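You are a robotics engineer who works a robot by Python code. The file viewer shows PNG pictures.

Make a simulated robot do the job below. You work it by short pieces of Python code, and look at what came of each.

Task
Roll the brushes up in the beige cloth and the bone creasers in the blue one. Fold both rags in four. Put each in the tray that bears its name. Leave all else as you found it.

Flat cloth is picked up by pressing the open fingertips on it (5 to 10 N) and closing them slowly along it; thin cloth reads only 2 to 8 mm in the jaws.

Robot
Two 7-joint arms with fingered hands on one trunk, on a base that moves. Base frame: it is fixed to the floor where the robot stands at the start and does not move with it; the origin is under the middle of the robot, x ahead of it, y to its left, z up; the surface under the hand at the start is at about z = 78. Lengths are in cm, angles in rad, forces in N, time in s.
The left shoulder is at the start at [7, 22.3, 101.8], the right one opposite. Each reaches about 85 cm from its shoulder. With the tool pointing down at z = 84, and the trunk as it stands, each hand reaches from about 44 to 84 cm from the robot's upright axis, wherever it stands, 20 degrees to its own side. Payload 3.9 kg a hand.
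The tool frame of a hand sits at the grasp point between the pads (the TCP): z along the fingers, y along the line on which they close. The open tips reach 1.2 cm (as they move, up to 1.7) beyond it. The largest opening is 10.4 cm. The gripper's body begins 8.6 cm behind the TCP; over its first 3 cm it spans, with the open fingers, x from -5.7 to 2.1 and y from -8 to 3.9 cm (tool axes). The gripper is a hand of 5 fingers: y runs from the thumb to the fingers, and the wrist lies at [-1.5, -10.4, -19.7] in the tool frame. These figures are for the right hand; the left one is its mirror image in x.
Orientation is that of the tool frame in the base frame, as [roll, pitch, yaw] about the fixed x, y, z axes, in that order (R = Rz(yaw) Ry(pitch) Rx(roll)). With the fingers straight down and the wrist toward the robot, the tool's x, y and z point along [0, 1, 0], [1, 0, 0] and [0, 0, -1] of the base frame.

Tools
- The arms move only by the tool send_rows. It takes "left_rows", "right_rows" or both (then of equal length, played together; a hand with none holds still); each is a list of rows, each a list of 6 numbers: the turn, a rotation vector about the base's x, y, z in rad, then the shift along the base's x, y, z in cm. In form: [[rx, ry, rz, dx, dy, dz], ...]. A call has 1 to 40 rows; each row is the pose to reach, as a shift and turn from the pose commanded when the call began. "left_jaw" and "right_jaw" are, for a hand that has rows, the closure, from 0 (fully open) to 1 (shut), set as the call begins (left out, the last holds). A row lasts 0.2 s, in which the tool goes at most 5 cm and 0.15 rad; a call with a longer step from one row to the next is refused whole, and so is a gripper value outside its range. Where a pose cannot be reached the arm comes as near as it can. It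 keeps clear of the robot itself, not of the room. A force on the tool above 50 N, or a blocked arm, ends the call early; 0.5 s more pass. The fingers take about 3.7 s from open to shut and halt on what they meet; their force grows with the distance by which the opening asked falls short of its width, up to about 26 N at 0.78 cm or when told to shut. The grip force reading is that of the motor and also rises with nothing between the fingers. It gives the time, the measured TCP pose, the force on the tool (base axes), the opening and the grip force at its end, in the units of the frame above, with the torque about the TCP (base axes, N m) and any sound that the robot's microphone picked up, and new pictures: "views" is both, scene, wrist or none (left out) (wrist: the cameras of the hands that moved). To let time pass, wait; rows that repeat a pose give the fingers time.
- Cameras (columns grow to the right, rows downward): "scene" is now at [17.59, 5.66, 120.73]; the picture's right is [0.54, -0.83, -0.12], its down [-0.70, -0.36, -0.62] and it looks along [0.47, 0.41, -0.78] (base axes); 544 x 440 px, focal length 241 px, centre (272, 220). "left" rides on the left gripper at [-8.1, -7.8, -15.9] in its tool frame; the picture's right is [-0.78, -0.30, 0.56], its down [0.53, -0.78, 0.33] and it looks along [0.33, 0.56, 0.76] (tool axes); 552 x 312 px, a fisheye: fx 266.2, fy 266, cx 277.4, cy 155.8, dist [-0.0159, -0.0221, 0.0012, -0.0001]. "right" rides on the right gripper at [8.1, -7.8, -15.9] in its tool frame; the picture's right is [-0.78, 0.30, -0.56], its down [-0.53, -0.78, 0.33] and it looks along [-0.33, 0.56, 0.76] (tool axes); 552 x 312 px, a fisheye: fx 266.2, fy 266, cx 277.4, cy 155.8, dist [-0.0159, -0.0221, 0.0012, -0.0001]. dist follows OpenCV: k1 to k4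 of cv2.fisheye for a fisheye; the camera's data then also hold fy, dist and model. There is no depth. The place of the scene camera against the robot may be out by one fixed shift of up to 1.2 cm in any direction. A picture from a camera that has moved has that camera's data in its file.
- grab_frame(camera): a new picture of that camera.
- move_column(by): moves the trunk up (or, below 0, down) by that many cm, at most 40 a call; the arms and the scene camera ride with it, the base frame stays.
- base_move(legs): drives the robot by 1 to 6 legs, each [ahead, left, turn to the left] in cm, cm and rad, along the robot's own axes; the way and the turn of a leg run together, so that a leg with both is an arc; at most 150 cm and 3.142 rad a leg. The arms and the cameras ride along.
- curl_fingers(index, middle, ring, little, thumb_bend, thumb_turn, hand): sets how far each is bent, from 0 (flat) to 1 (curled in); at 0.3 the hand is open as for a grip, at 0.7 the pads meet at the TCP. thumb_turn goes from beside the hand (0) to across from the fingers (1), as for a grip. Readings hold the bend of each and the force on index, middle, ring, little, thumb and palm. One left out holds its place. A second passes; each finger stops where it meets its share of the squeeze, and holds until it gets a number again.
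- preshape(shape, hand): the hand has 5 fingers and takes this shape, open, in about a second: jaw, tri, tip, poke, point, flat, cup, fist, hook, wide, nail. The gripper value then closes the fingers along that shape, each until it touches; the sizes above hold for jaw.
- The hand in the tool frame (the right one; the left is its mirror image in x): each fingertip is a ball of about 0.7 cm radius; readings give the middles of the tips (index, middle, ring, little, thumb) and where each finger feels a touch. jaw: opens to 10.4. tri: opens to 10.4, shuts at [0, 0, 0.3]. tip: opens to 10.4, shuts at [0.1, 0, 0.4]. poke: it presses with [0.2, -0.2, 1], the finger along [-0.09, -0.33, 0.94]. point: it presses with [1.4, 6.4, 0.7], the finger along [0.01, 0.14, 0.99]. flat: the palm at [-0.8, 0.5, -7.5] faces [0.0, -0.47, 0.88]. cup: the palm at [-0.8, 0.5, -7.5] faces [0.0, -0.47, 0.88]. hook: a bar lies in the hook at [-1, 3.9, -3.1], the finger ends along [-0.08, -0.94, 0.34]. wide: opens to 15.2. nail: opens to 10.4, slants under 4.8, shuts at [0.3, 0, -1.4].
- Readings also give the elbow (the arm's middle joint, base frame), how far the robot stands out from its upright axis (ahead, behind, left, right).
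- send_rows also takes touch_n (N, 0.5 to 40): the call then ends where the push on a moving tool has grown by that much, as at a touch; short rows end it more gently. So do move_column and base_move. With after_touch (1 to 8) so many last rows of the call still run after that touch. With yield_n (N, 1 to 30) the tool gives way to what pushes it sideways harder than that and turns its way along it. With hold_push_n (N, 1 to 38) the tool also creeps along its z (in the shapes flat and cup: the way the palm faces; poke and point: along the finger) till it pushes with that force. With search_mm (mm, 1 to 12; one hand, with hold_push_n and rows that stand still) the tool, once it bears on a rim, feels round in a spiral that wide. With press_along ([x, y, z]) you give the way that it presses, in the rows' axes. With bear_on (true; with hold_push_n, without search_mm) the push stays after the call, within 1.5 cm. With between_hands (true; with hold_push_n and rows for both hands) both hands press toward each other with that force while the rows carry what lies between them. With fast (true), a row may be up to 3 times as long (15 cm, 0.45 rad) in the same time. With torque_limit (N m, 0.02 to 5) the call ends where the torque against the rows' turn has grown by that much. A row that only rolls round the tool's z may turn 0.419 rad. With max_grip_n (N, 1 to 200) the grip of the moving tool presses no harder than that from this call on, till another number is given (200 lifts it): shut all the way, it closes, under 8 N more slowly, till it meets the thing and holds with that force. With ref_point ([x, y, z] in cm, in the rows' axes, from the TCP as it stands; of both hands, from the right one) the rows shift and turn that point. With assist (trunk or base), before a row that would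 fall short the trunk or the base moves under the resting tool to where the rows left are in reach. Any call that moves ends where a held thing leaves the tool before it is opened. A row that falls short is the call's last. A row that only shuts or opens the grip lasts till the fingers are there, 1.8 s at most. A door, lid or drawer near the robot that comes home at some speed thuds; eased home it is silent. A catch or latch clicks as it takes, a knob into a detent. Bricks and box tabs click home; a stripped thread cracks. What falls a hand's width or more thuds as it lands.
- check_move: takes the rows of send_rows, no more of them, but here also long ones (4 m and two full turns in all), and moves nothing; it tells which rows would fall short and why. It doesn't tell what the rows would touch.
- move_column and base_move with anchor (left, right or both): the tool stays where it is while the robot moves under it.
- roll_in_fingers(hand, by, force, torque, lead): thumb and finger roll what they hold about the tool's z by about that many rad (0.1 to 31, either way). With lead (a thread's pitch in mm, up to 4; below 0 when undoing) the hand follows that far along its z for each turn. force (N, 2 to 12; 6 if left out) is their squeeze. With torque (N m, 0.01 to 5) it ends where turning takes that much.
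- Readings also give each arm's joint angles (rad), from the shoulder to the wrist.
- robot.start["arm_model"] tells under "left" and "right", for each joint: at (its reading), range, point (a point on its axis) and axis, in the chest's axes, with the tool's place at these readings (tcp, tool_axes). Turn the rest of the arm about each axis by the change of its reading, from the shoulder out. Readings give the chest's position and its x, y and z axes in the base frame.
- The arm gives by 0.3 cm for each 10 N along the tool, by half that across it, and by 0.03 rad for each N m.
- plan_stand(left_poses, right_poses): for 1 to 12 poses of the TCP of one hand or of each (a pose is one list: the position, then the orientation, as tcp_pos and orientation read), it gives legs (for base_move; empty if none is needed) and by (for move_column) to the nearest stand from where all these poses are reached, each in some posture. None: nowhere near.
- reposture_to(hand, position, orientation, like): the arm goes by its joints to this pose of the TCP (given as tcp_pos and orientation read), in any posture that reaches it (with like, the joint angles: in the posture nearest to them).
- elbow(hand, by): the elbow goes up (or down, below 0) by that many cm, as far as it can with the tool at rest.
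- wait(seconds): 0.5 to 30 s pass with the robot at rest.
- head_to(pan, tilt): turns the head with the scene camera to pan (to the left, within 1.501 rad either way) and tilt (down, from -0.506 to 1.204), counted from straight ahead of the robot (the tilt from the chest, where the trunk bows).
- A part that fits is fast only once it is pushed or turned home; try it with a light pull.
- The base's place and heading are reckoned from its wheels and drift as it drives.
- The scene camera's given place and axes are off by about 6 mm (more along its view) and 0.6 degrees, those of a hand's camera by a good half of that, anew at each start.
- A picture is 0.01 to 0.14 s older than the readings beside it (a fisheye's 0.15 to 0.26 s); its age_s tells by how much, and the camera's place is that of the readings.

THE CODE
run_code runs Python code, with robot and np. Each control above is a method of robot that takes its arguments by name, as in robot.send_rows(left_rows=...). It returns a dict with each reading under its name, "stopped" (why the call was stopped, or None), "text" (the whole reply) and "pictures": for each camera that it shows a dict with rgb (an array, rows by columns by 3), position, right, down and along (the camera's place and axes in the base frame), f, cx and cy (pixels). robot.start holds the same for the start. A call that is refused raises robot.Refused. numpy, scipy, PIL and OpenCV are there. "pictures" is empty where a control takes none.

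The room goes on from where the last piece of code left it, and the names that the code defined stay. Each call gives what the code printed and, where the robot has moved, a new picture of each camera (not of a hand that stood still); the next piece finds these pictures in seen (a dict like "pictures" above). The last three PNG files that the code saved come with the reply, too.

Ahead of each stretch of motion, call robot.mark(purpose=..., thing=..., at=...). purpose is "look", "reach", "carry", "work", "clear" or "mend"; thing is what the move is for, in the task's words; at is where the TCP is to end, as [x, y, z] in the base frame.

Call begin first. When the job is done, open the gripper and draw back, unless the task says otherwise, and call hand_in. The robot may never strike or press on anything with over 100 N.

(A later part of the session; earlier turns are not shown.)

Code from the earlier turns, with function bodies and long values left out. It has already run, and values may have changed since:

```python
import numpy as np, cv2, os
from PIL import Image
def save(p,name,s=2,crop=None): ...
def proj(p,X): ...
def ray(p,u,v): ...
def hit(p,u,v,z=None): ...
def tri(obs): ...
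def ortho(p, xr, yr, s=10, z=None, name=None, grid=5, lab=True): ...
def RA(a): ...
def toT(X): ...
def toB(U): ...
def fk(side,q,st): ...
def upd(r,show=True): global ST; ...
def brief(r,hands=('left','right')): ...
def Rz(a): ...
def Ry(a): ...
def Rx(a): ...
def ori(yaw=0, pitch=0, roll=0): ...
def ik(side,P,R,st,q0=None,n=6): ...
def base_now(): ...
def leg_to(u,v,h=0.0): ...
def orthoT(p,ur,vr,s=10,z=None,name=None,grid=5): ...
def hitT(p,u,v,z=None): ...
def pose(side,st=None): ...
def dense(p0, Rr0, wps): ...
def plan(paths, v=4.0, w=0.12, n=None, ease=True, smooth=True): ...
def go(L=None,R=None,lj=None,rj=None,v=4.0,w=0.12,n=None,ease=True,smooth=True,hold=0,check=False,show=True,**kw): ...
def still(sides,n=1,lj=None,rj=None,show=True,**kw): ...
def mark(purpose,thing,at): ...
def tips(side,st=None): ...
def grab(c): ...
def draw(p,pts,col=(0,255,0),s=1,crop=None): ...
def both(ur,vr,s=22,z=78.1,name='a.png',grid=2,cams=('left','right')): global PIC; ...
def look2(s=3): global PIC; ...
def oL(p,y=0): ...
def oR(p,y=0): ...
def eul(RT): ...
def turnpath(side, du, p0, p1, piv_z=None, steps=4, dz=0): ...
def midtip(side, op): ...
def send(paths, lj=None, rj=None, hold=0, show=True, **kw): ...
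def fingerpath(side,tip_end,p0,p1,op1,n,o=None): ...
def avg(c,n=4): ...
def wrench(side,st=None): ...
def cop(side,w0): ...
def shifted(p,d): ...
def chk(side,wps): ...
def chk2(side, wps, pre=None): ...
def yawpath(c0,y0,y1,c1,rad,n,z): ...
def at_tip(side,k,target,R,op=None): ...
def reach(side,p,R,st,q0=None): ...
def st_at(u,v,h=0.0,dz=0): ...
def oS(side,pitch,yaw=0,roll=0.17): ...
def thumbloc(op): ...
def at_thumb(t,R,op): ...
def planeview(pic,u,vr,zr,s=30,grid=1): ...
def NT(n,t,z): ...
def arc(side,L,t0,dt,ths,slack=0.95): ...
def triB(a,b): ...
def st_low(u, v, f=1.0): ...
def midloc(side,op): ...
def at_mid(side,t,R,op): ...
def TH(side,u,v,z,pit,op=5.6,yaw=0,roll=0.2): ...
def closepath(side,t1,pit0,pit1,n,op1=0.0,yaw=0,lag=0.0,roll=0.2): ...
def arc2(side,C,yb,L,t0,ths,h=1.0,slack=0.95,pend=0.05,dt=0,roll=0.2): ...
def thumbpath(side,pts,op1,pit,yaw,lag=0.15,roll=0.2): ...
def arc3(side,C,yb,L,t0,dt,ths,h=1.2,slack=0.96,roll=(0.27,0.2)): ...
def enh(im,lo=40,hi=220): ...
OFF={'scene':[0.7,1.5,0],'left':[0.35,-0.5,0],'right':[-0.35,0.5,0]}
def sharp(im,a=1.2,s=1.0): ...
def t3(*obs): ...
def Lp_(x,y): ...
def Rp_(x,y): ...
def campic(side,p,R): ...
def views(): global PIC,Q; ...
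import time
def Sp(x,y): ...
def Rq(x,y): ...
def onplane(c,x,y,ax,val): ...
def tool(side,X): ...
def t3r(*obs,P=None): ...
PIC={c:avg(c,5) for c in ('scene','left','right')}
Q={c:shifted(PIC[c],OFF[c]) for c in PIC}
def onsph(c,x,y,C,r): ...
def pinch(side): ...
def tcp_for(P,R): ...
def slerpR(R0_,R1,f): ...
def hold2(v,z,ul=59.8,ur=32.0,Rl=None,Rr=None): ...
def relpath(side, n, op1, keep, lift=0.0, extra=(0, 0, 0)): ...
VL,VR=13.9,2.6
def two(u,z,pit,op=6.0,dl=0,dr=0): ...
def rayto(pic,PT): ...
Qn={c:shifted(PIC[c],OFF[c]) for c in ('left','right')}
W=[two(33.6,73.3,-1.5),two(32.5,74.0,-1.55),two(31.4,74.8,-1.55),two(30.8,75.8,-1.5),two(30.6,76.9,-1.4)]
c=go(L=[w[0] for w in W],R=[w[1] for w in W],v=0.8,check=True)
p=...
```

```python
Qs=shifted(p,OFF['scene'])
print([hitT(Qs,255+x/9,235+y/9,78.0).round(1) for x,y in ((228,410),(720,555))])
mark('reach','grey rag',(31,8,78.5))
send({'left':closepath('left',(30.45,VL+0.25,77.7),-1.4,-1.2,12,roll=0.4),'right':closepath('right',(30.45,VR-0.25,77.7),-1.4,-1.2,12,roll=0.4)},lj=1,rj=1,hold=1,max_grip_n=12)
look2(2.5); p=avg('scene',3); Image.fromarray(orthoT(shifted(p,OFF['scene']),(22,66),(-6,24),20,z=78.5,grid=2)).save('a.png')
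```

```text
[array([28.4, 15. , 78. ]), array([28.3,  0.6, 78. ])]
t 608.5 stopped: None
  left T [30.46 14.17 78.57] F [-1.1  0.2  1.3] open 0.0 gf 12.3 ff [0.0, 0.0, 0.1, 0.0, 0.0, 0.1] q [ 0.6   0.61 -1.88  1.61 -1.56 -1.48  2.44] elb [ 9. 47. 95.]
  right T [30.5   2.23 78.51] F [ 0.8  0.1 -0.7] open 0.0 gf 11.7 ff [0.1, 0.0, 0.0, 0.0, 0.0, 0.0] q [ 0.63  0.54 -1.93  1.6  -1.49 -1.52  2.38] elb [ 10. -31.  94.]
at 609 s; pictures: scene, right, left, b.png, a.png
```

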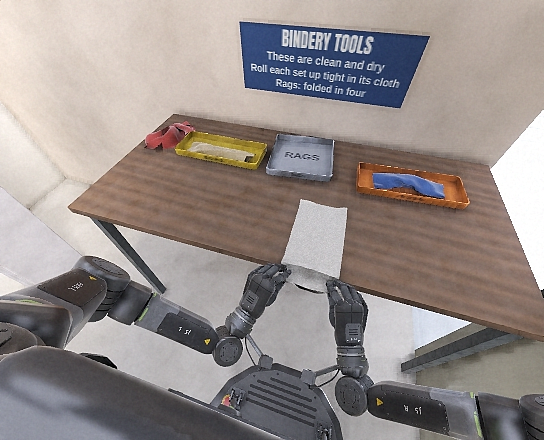

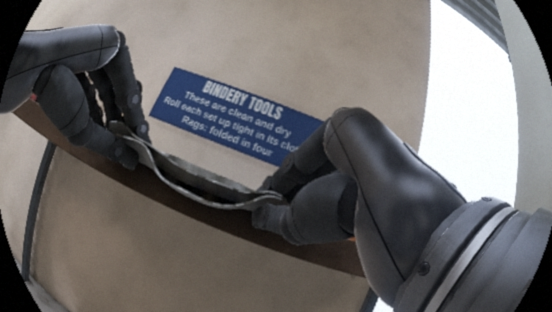

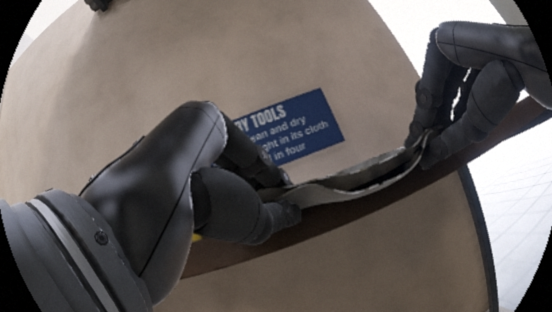

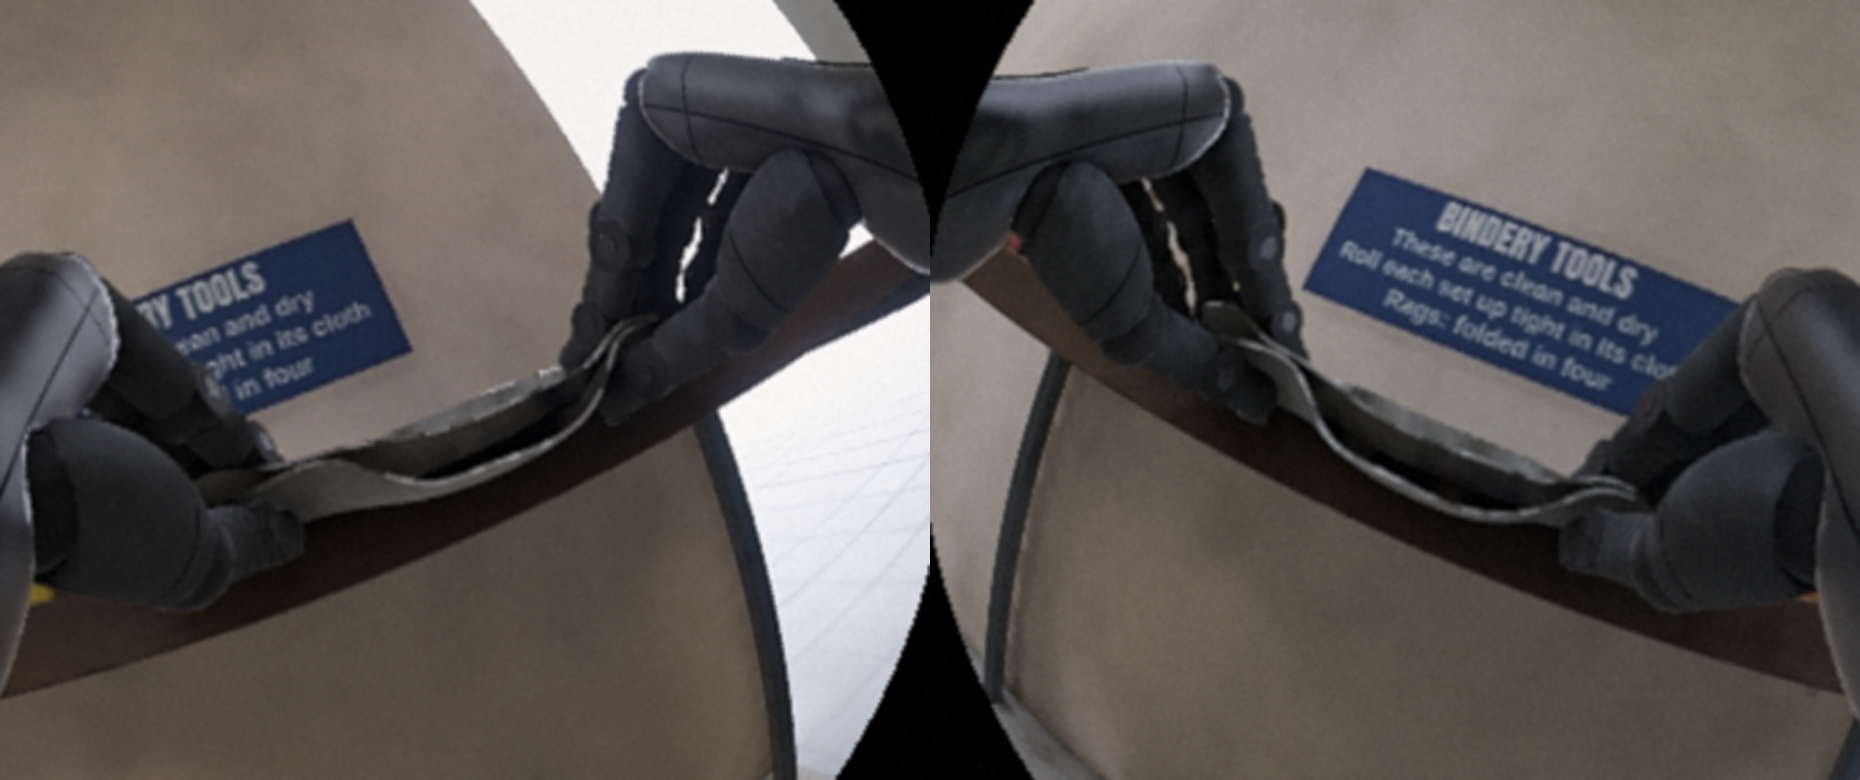

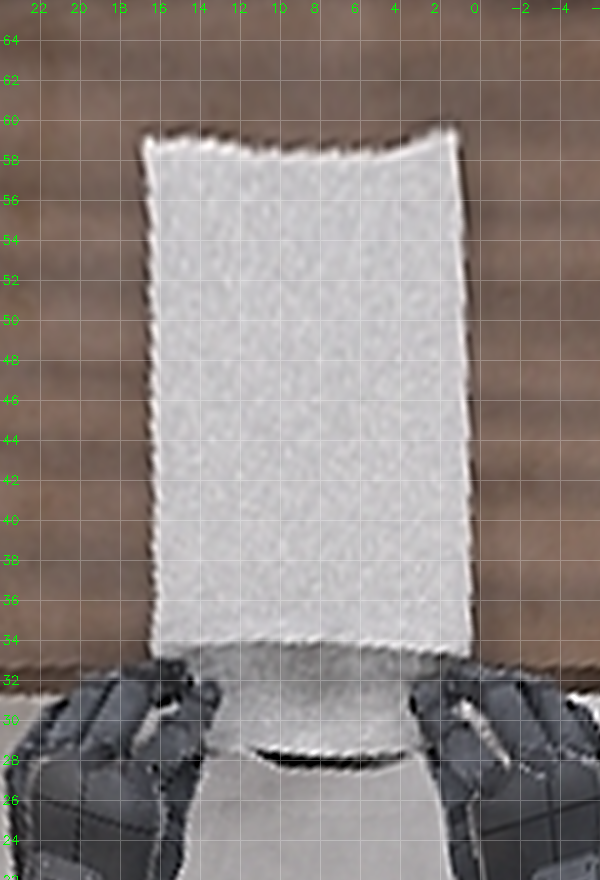

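```python
def hold3(u,z,pit,vc=8.2,half=6.15,yaw=0.0,roll=0.4,du=0):
    out=[]
    for s,sg in (('left',1),('right',-1)):
        R=oS(s,pit,yaw,roll); out.append((tcp_for((u-sg*half*np.sin(yaw)+sg*du,vc+sg*half*np.cos(yaw),z),R),R))
    return out
def go3(W,**k): return go(L=[w[0] for w in W],R=[w[1] for w in W],**k)
W=[hold3(31.8,84,-1.1,half=6.0),hold3(38,96,-0.9,8.0,6.05),hold3(47,108.3,-0.8,7.6,6.1)]
c=go3(W,v=2.5,check=True)
if 'every row' in c['text']:
    mark('carry','grey rag',(77,20.5,80.5))
    go3(W,v=2.5)
    r=robot.base_move(legs=[leg_to(15,19.7)]); upd(r,False); print(r['stopped'],base_now(),pinch('left').round(1),pinch('right').round(1)); brief(r)
    time.sleep(0.5); views(); save(PIC['scene'],'a.png',4,crop=(180,80,420,300))
```

```text
17 rows: every row is in reach
left fingertips at the last pose, as now bent (base frame): [[43.1, 23.7, 108.6], [43.1, 25.2, 108.2], [42.7, 26.7, 107.7], [42.0, 28.6, 108.3], [42.1, 23.9, 107.5]]
right fingertips at the last pose, as now bent (base frame): [[45.4, 12.7, 108.6], [46.3, 11.4, 108.0], [46.6, 9.6, 107.8], [46.8, 7.7, 108.3], [44.9, 12.0, 107.5]]
t 612.6 stopped: None
  left T [ 46.85  13.75 108.47] F [-0.5 -3.3  0.3] open 0.0 gf 12.2 ff [0.0, 0.1, 0.1, 0.0, 0.1, 0.0] q [ 1.4   0.82 -1.52  2.15 -0.08 -1.01  1.8 ] elb [ 18.  52. 114.]
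  right T [ 46.82   1.5  108.55] F [ 0.8  3.5 -0.4] open 0.0 gf 11.9 ff [0.0, 0.1, 0.0, 0.1, 0.0, 0.0] q [ 1.42  0.78 -1.53  2.15 -0.07 -1.04  1.81] elb [ 19. -37. 114.]
None (array([15.49287629, 20.00589374]), 0.00799999999999998) [ 69.8  26.8 108.3] [ 69.8  14.9 108.4]
t 615.2 stopped: None
  left T [ 69.56  26.95 108.51] F [-0.4 -3.4  0.6] open 0.0 gf 12.1 ff [0.1, 0.1, 0.0, 0.0, 0.1, 0.0] q [ 1.4   0.82 -1.52  2.15 -0.08 -1.01  1.8 ] elb [ 40.  65. 114.]
  right T [ 69.6   14.72 108.58] F [ 0.3  2.8 -0.6] open 0.0 gf 11.9 ff [0.0, 0.0, 0.1, 0.0, 0.0, 0.0] q [ 1.42  0.78 -1.53  2.15 -0.07 -1.04  1.81] elb [ 42. -24. 114.]
at 616 s; pictures: scene, right, left, a.png
```

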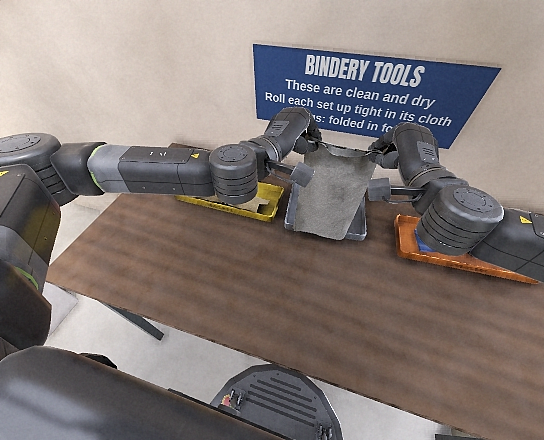

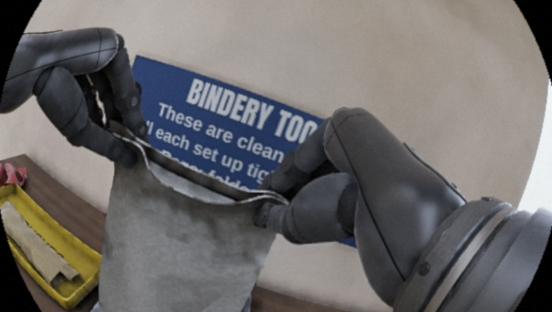

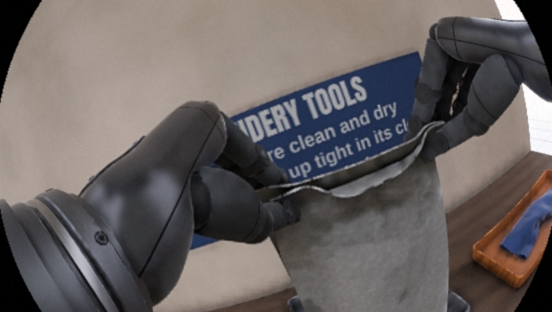

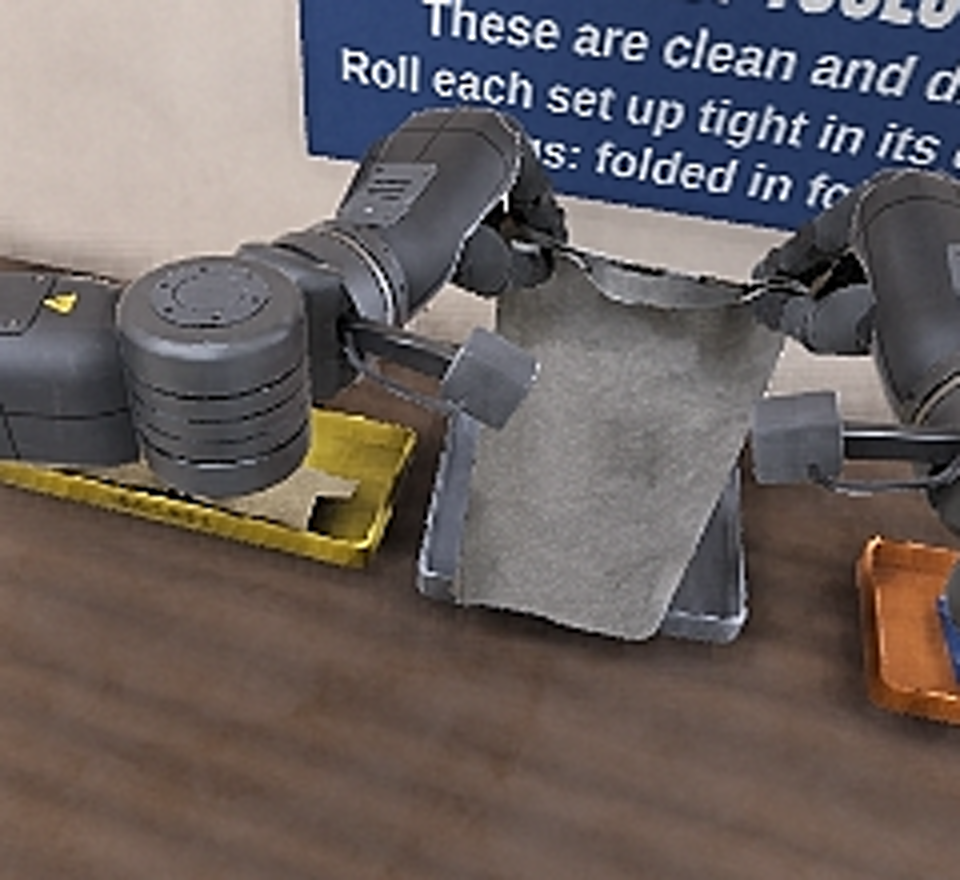

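```python
W=[hold3(74,106.7,-0.85,21.0,5.9,0.04),hold3(79.5,102.3,-0.9,21.4,5.9,0.07),hold3(85,96.8,-1.0,21.9,5.9,0.08),hold3(90.3,91.5,-1.05,22.3,5.9,0.08)]
c=go3(W,v=1.5,check=True)
if 'every row' in c['text']:
    mark('work','grey rag',(90,22,91.5))
    go3(W,v=1.5); views(); look2(2.5)
    Image.fromarray(np.hstack([orthoT(Q[c],(64,98),(4,38),18,z=78.5,grid=2) for c in ('left','scene','right')])).save('c.png')
```

```text
22 rows: every row is in reach
left fingertips at the last pose, as now bent (base frame): [[81.4, 47.4, 92.0], [81.3, 48.9, 91.7], [80.9, 50.4, 91.1], [79.9, 52.2, 91.6], [80.6, 47.6, 90.7]]
right fingertips at the last pose, as now bent (base frame): [[84.5, 37.1, 91.9], [85.6, 35.9, 91.5], [86.1, 34.1, 91.2], [86.3, 32.3, 91.6], [84.3, 36.5, 90.6]]
t 623.2 stopped: None
  left T [89.44 28.35 91.69] F [-0.7  0.4  0.3] open 0.0 gf 11.6 ff [0.0, 0.1, 0.1, 0.1, 0.0, 0.0] q [ 1.09  0.33 -1.49  0.94 -1.22 -0.65  2.68] elb [ 45.  51. 103.]
  right T [90.48 16.29 91.69] F [ 1.1 -0.2 -0.3] open 0.0 gf 11.7 ff [0.0, 0.0, 0.0, 0.0, 0.1, 0.0] q [ 0.82  0.04 -0.51  0.75  0.06  0.28  0.53] elb [42. -3. 97.]
at 623 s; pictures: scene, right, left, b.png, c.png
```

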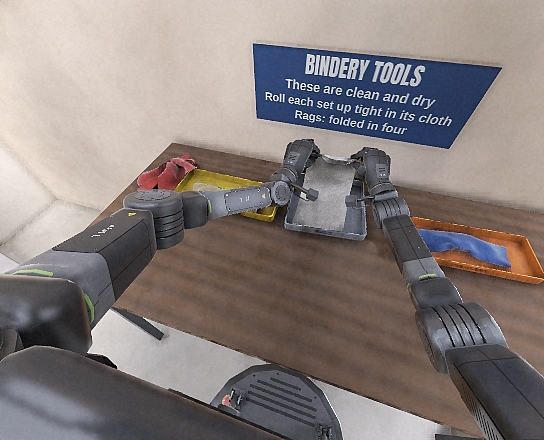

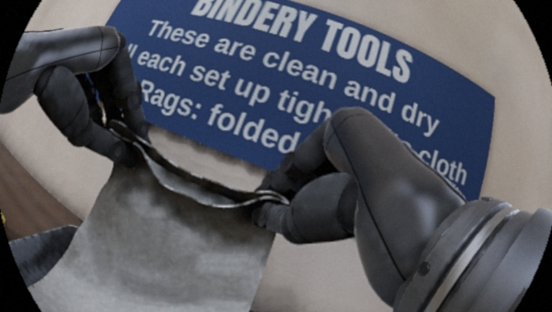

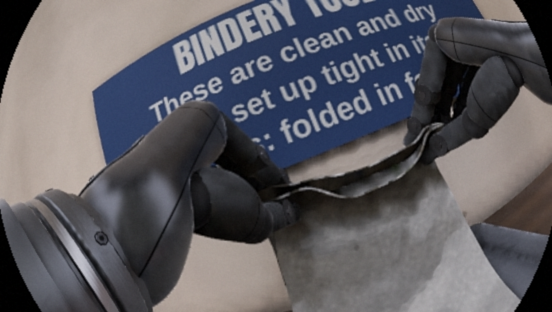

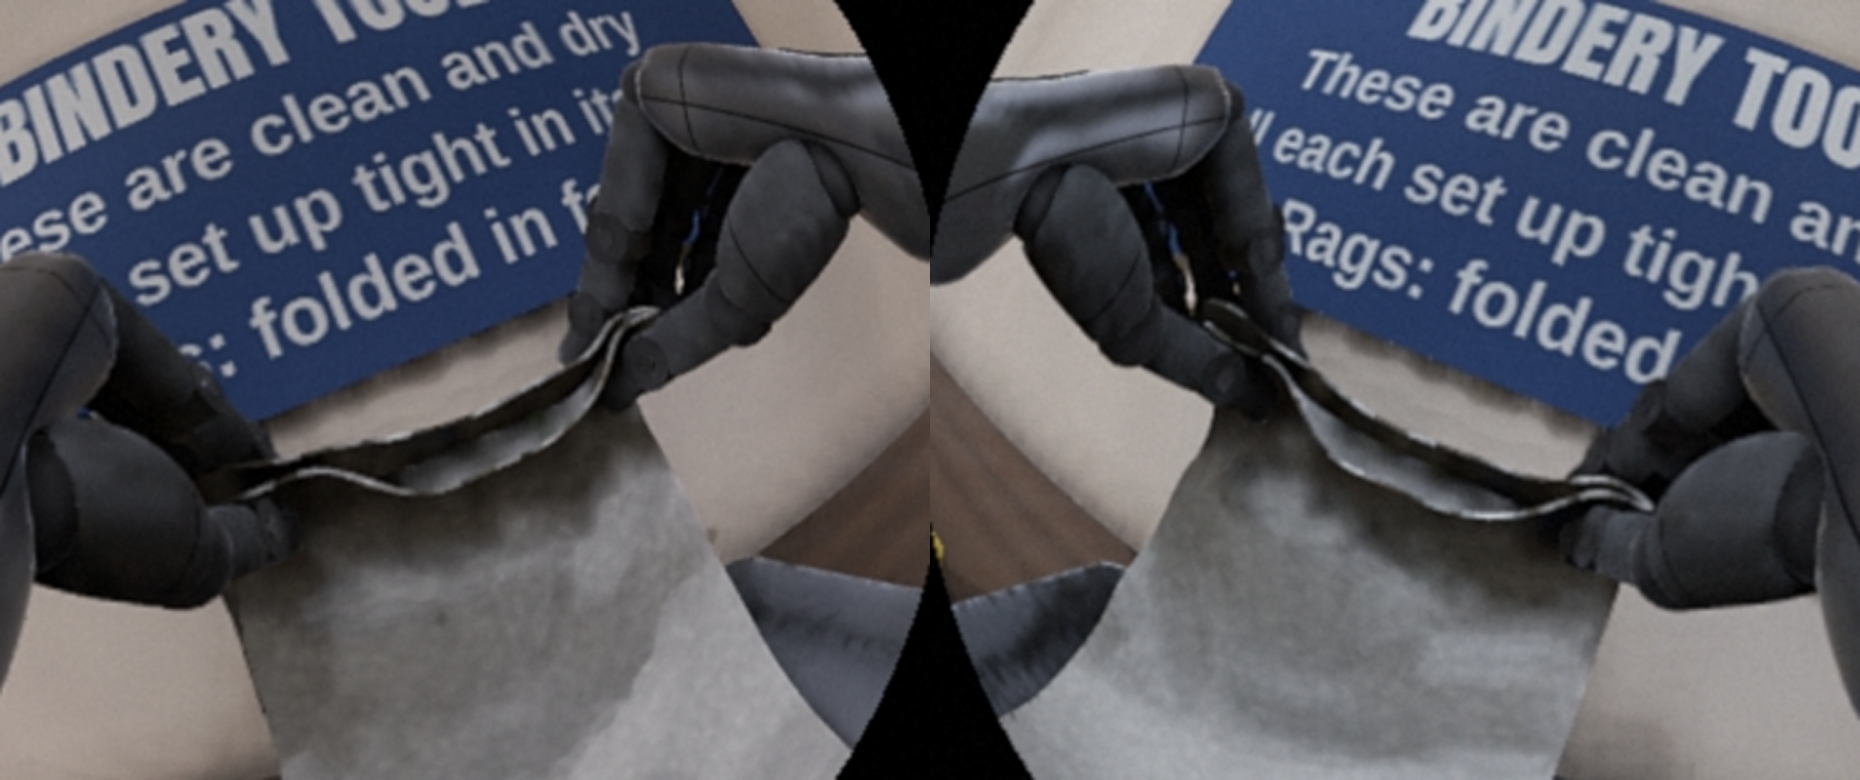

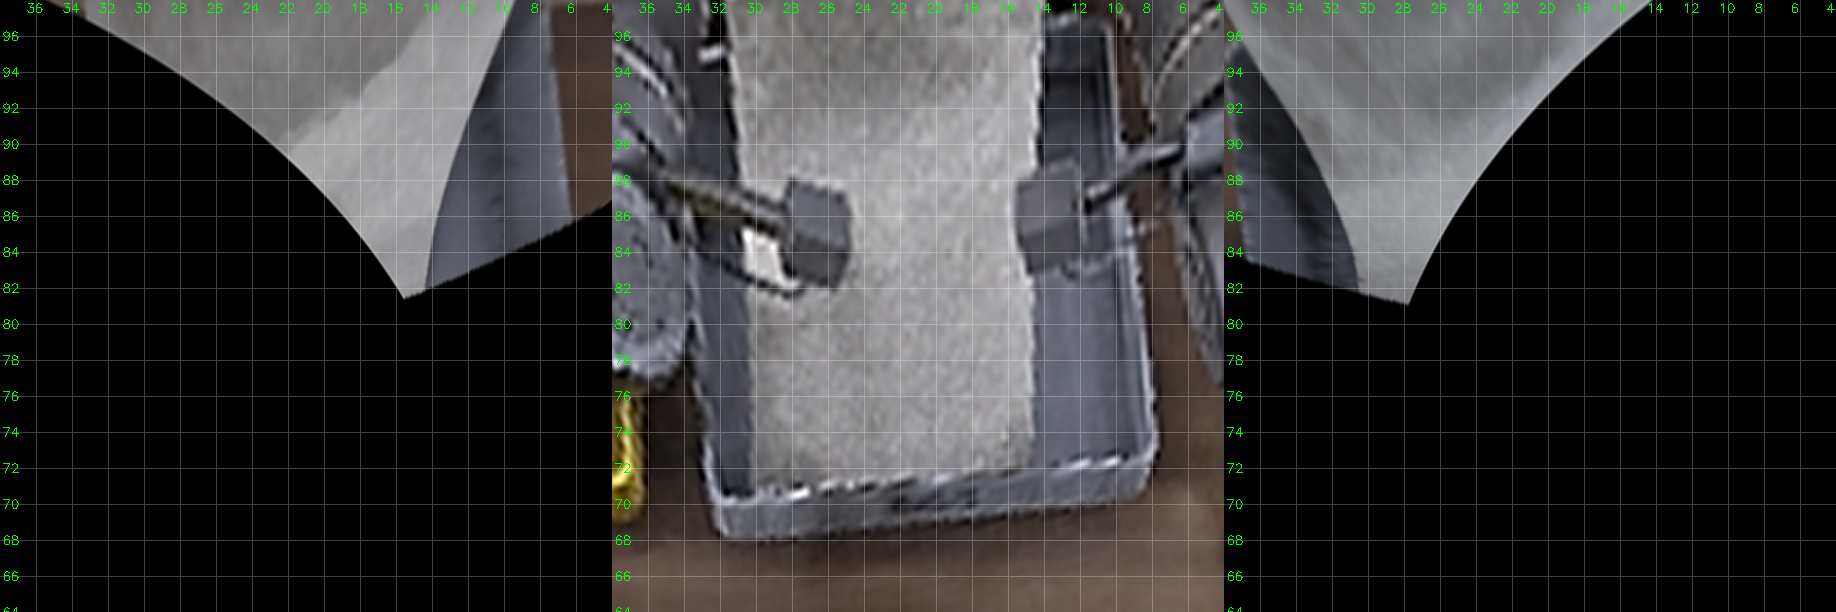

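```python
W=[hold3(92.8,92.3,-1.15,21.6,5.9,0.08)]
c=go3(W,v=0.8,check=True)
if 'every row' in c['text']:
    go3(W,v=0.8); time.sleep(0.5); views()
    Image.fromarray(np.hstack([orthoT(Q[c],(64,98),(4,38),24,z=78.5,grid=2) for c in ('scene',)])).save('c.png')
    save(enh(sharp(PIC['scene']['rgb']),30,230),'a.png',10,crop=(275,165,380,250))
```

```text
5 rows: every row is in reach
left fingertips at the last pose, as now bent (base frame): [[84.0, 47.3, 92.8], [84.0, 48.7, 92.5], [83.7, 50.3, 92.0], [82.6, 52.1, 92.4], [83.4, 47.5, 91.5]]
right fingertips at the last pose, as now bent (base frame): [[87.0, 36.9, 92.7], [88.2, 35.7, 92.3], [88.8, 34.0, 92.0], [88.9, 32.1, 92.4], [87.0, 36.4, 91.3]]
t 625.5 stopped: None
  left T [92.05 27.57 92.43] F [-0.5  0.   0.5] open 0.0 gf 12.4 ff [0.0, 0.1, 0.0, 0.0, 0.0, 0.1] q [ 1.12  0.18 -1.57  0.62 -1.45 -0.73  2.98] elb [ 46.  46. 103.]
  right T [93.02 15.61 92.36] F [ 0.8  0.2 -0.4] open 0.0 gf 11.4 ff [0.1, 0.0, 0.1, 0.0, 0.0, 0.0] q [ 1.03 -0.05 -0.5   0.26  0.05  0.63  0.51] elb [ 46.   0. 102.]
at 625 s; pictures: scene, right, left, c.png, a.png
```

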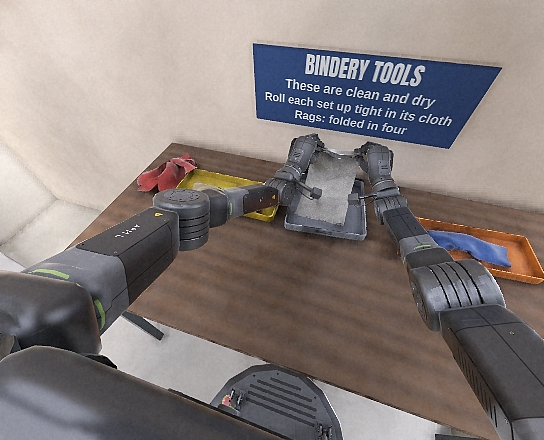

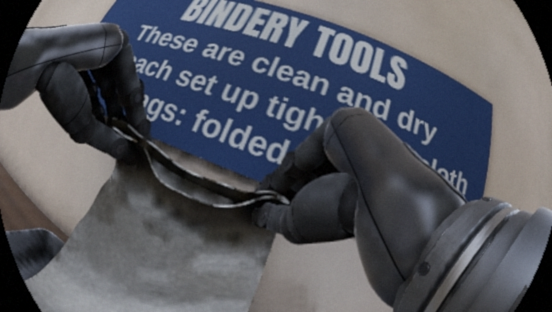

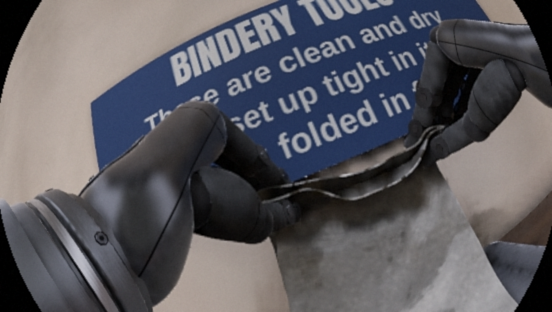

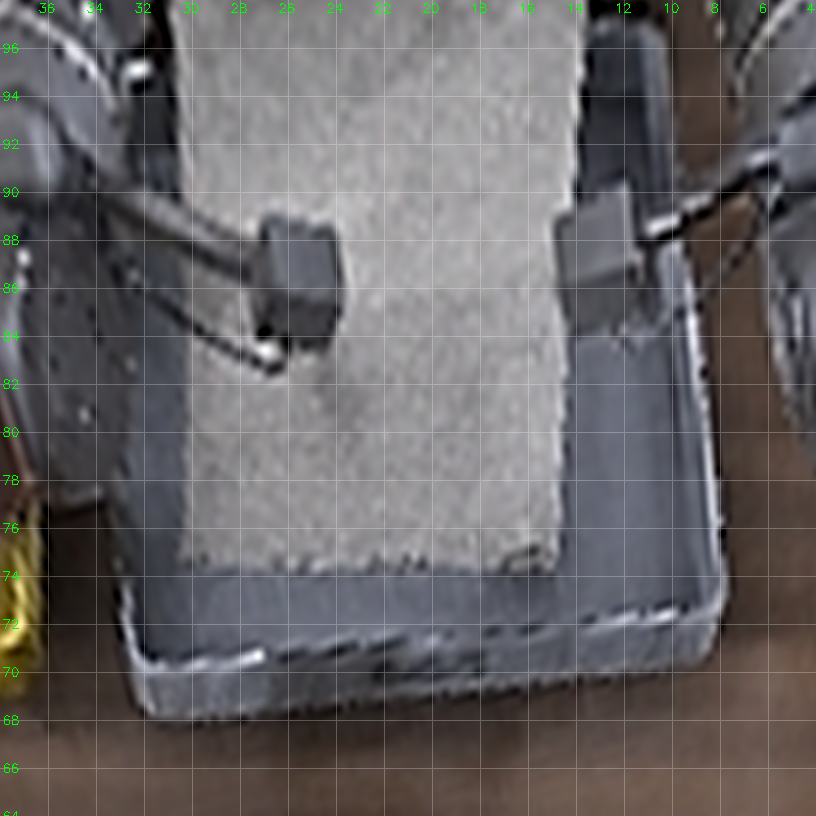

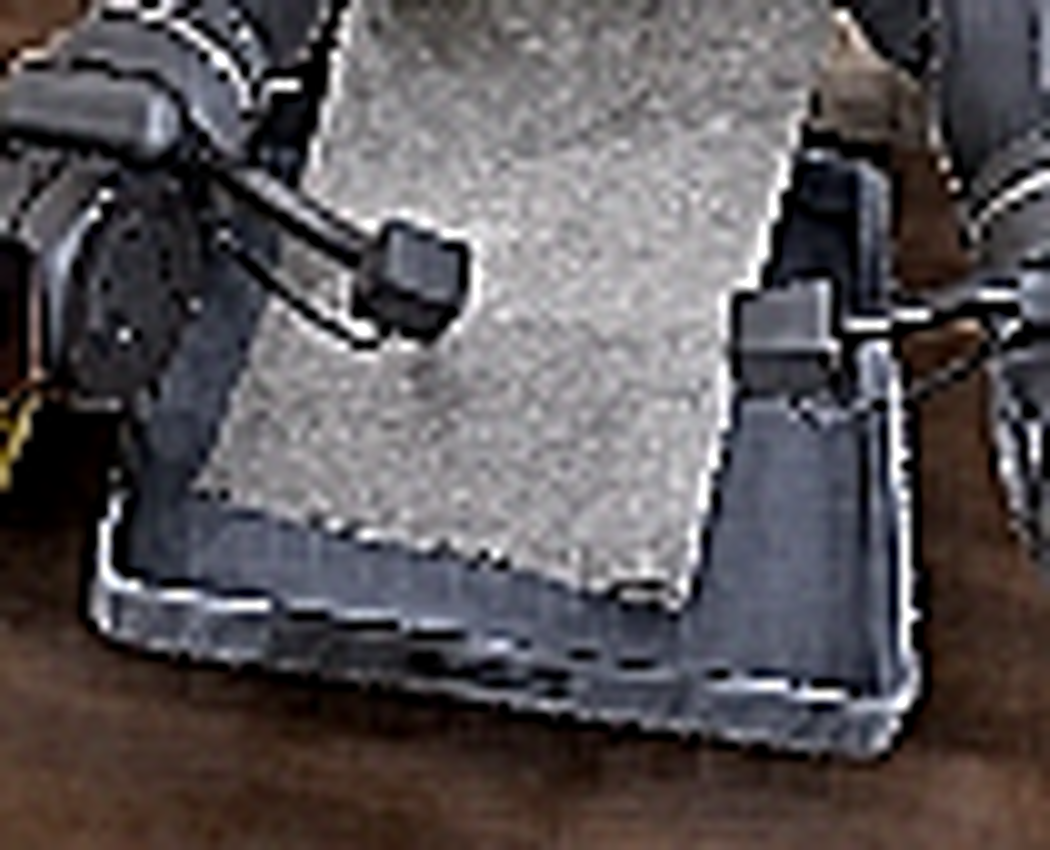

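```python
def hold4(u,z,pit,vc,half,rl,rr,yaw=0.0,dz=0):
    out=[]
    for s,sg,ro in (('left',1,rl),('right',-1,rr)):
        R=oS(s,pit,yaw,ro); out.append((tcp_for((u-sg*half*np.sin(yaw),vc+sg*half*np.cos(yaw),z+sg*dz),R),R))
    return out
W=[hold4(89,91.6,-0.95,21.9,5.9,0.35,0.45,0.04),hold4(84,89.4,-0.7,22.2,5.9,0.27,0.52,0.0),hold4(80,85.6,-0.5,22.4,5.9,0.2,0.57,-0.01),hold4(78.2,83.0,-0.45,22.4,5.9,0.17,0.58,-0.01)]
c=go3(W,v=1.4,check=True)
if 'every row' in c['text']:
    mark('work','grey rag',(77,22.4,81))
    go3(W,v=1.4); views(); look2(2.5)
    Image.fromarray(np.hstack([orthoT(Q[c],(66,96),(6,36),20,z=78.7,grid=2) for c in ('left','scene','right')])).save('c.png')
    print(tips('left').round(1),tips('right').round(1))
```

```text
16 rows: every row is in reach
left fingertips at the last pose, as now bent (base frame): [[70.4, 45.0, 83.2], [70.0, 46.4, 83.0], [69.3, 47.9, 82.8], [68.7, 49.6, 83.8], [69.0, 45.1, 82.6]]
right fingertips at the last pose, as now bent (base frame): [[72.4, 34.2, 83.5], [73.1, 33.1, 82.5], [73.4, 31.3, 82.0], [73.9, 29.5, 82.2], [71.5, 33.6, 82.5]]
t 629.1 stopped: None
  left T [78.03 28.34 83.33] F [-0.4 -0.8  0.3] open 0.0 gf 12.1 ff [0.1, 0.0, 0.0, 0.1, 0.0, 0.1] q [ 1.19  0.51 -1.66  1.48  0.   -0.82  1.75] elb [ 44.  57. 106.]
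  right T [77.88 16.3  83.36] F [ 0.9  0.7 -0.1] open 0.0 gf 12.1 ff [0.1, 0.0, 0.0, 0.1, 0.0, 0.0] q [ 0.55  0.27 -0.61  1.37  0.39 -0.45  0.67] elb [ 35. -10.  92.]
[[78.7 27.8 83.1]
 [78.7 29.4 82.9]
 [78.2 31.  82.8]
 [78.  32.8 83.8]
 [77.4 28.3 82.6]] [[78.1 17.  83.4]
 [78.5 15.7 82.5]
 [78.5 14.  82. ]
 [78.6 12.1 82.2]
 [77.2 16.6 82.6]]
at 629 s; pictures: scene, right, left, b.png, c.png
```

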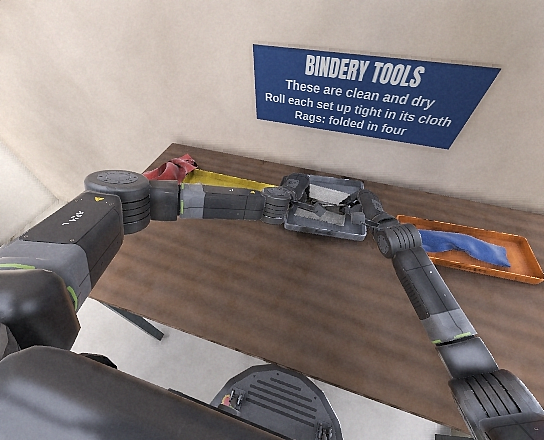

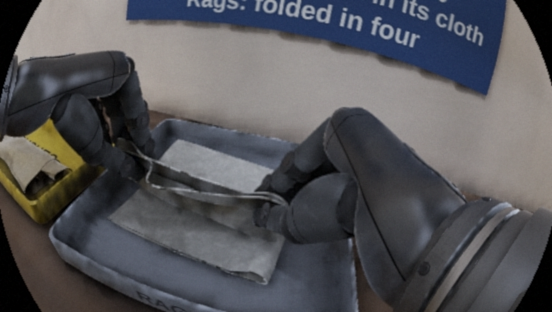

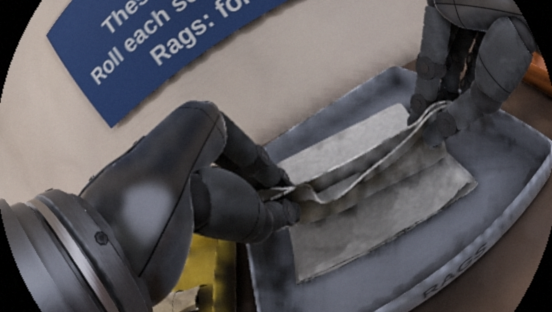

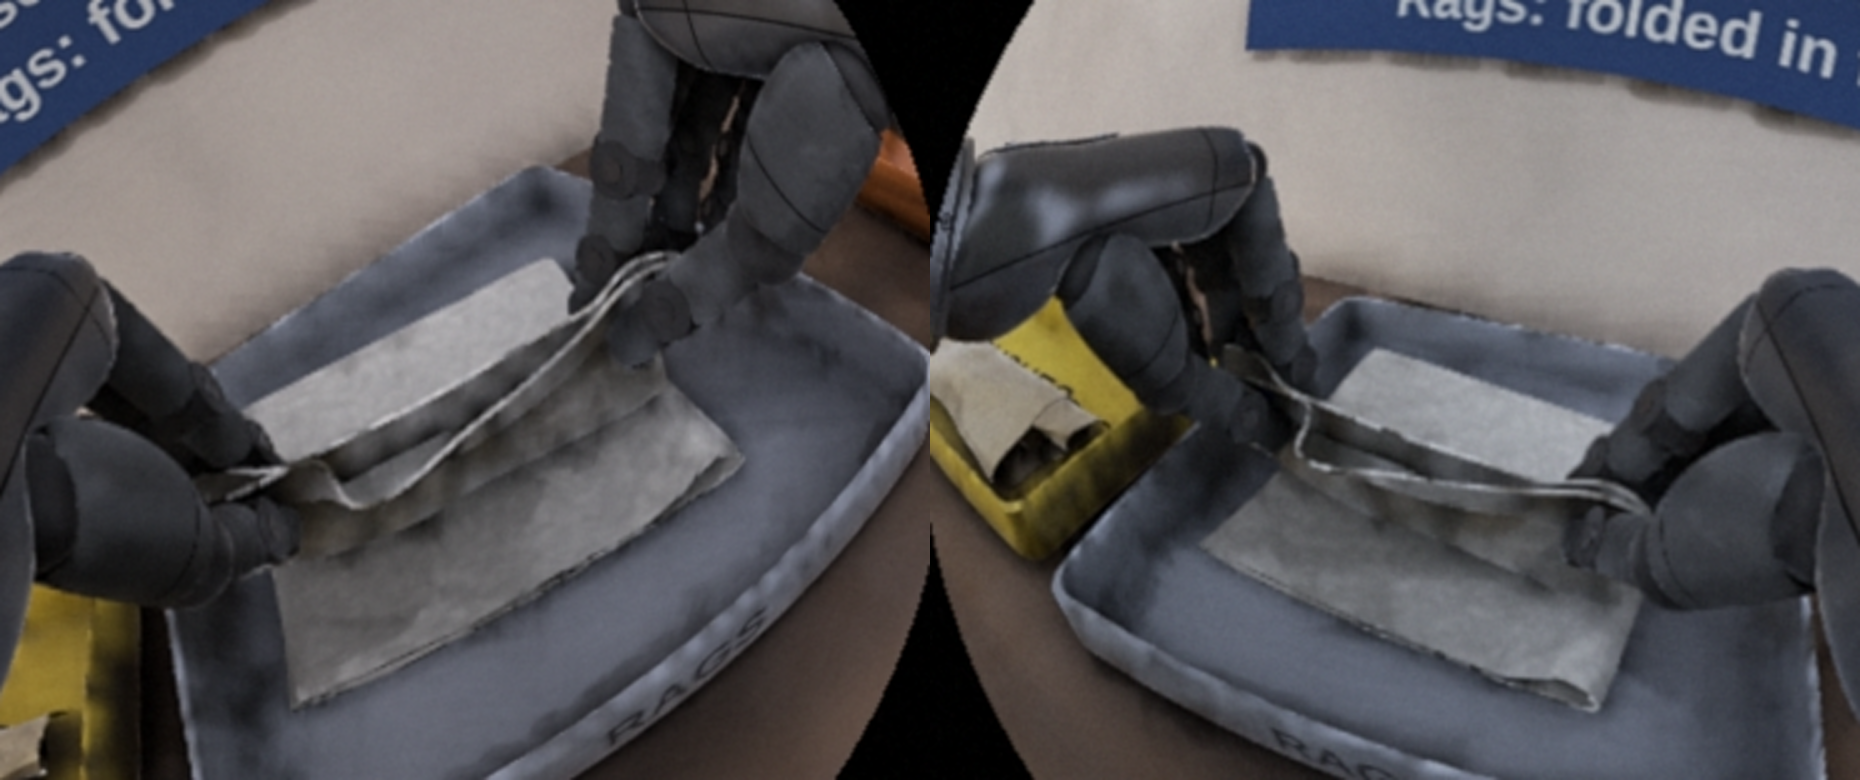

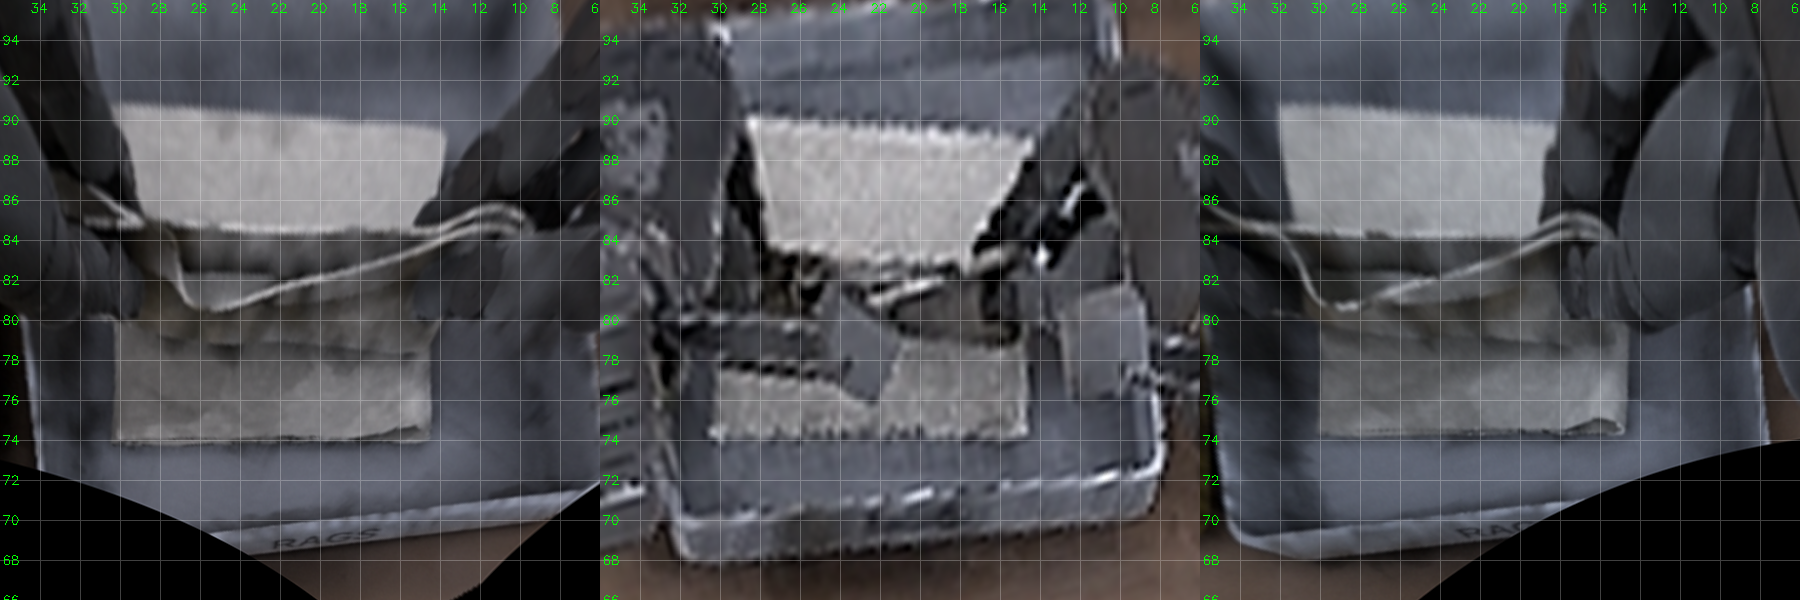

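```python
W=[hold4(78.3,81.7,-0.5,22.35,5.9,0.17,0.57,0.02),hold4(77.4,80.9,-0.55,22.35,5.9,0.17,0.55,0.03)]
go3(W,v=0.6,touch_n=4); views(); look2(2.5)
Image.fromarray(np.hstack([orthoT(Q[c],(66,96),(6,36),20,z=79,grid=2) for c in ('left','scene','right')])).save('c.png')
print(tips('left').round(1),tips('right').round(1))
```

```text
t 630.9 stopped: None
  left T [77.   28.31 81.24] F [-0.  -1.4  0.5] open 0.0 gf 12.5 ff [0.1, 0.0, 0.1, 0.0, 0.1, 0.1] q [ 1.09  0.5  -1.65  1.48 -0.26 -0.89  1.9 ] elb [ 43.  56. 104.]
  right T [77.46 16.24 81.2 ] F [0.8 0.8 0. ] open 0.0 gf 12.1 ff [0.0, 0.0, 0.0, 0.0, 0.0, 0.1] q [ 0.51  0.27 -0.63  1.32  0.36 -0.28  0.61] elb [ 34. -10.  91.]
[[77.7 27.8 81.1]
 [77.6 29.4 80.9]
 [77.2 31.  80.8]
 [76.8 32.8 81.7]
 [76.5 28.3 80.4]] [[77.7 17.  81.3]
 [78.2 15.7 80.4]
 [78.3 13.9 79.9]
 [78.4 12.  80.2]
 [76.8 16.5 80.3]]
at 631 s; pictures: scene, right, left, b.png, c.png
```

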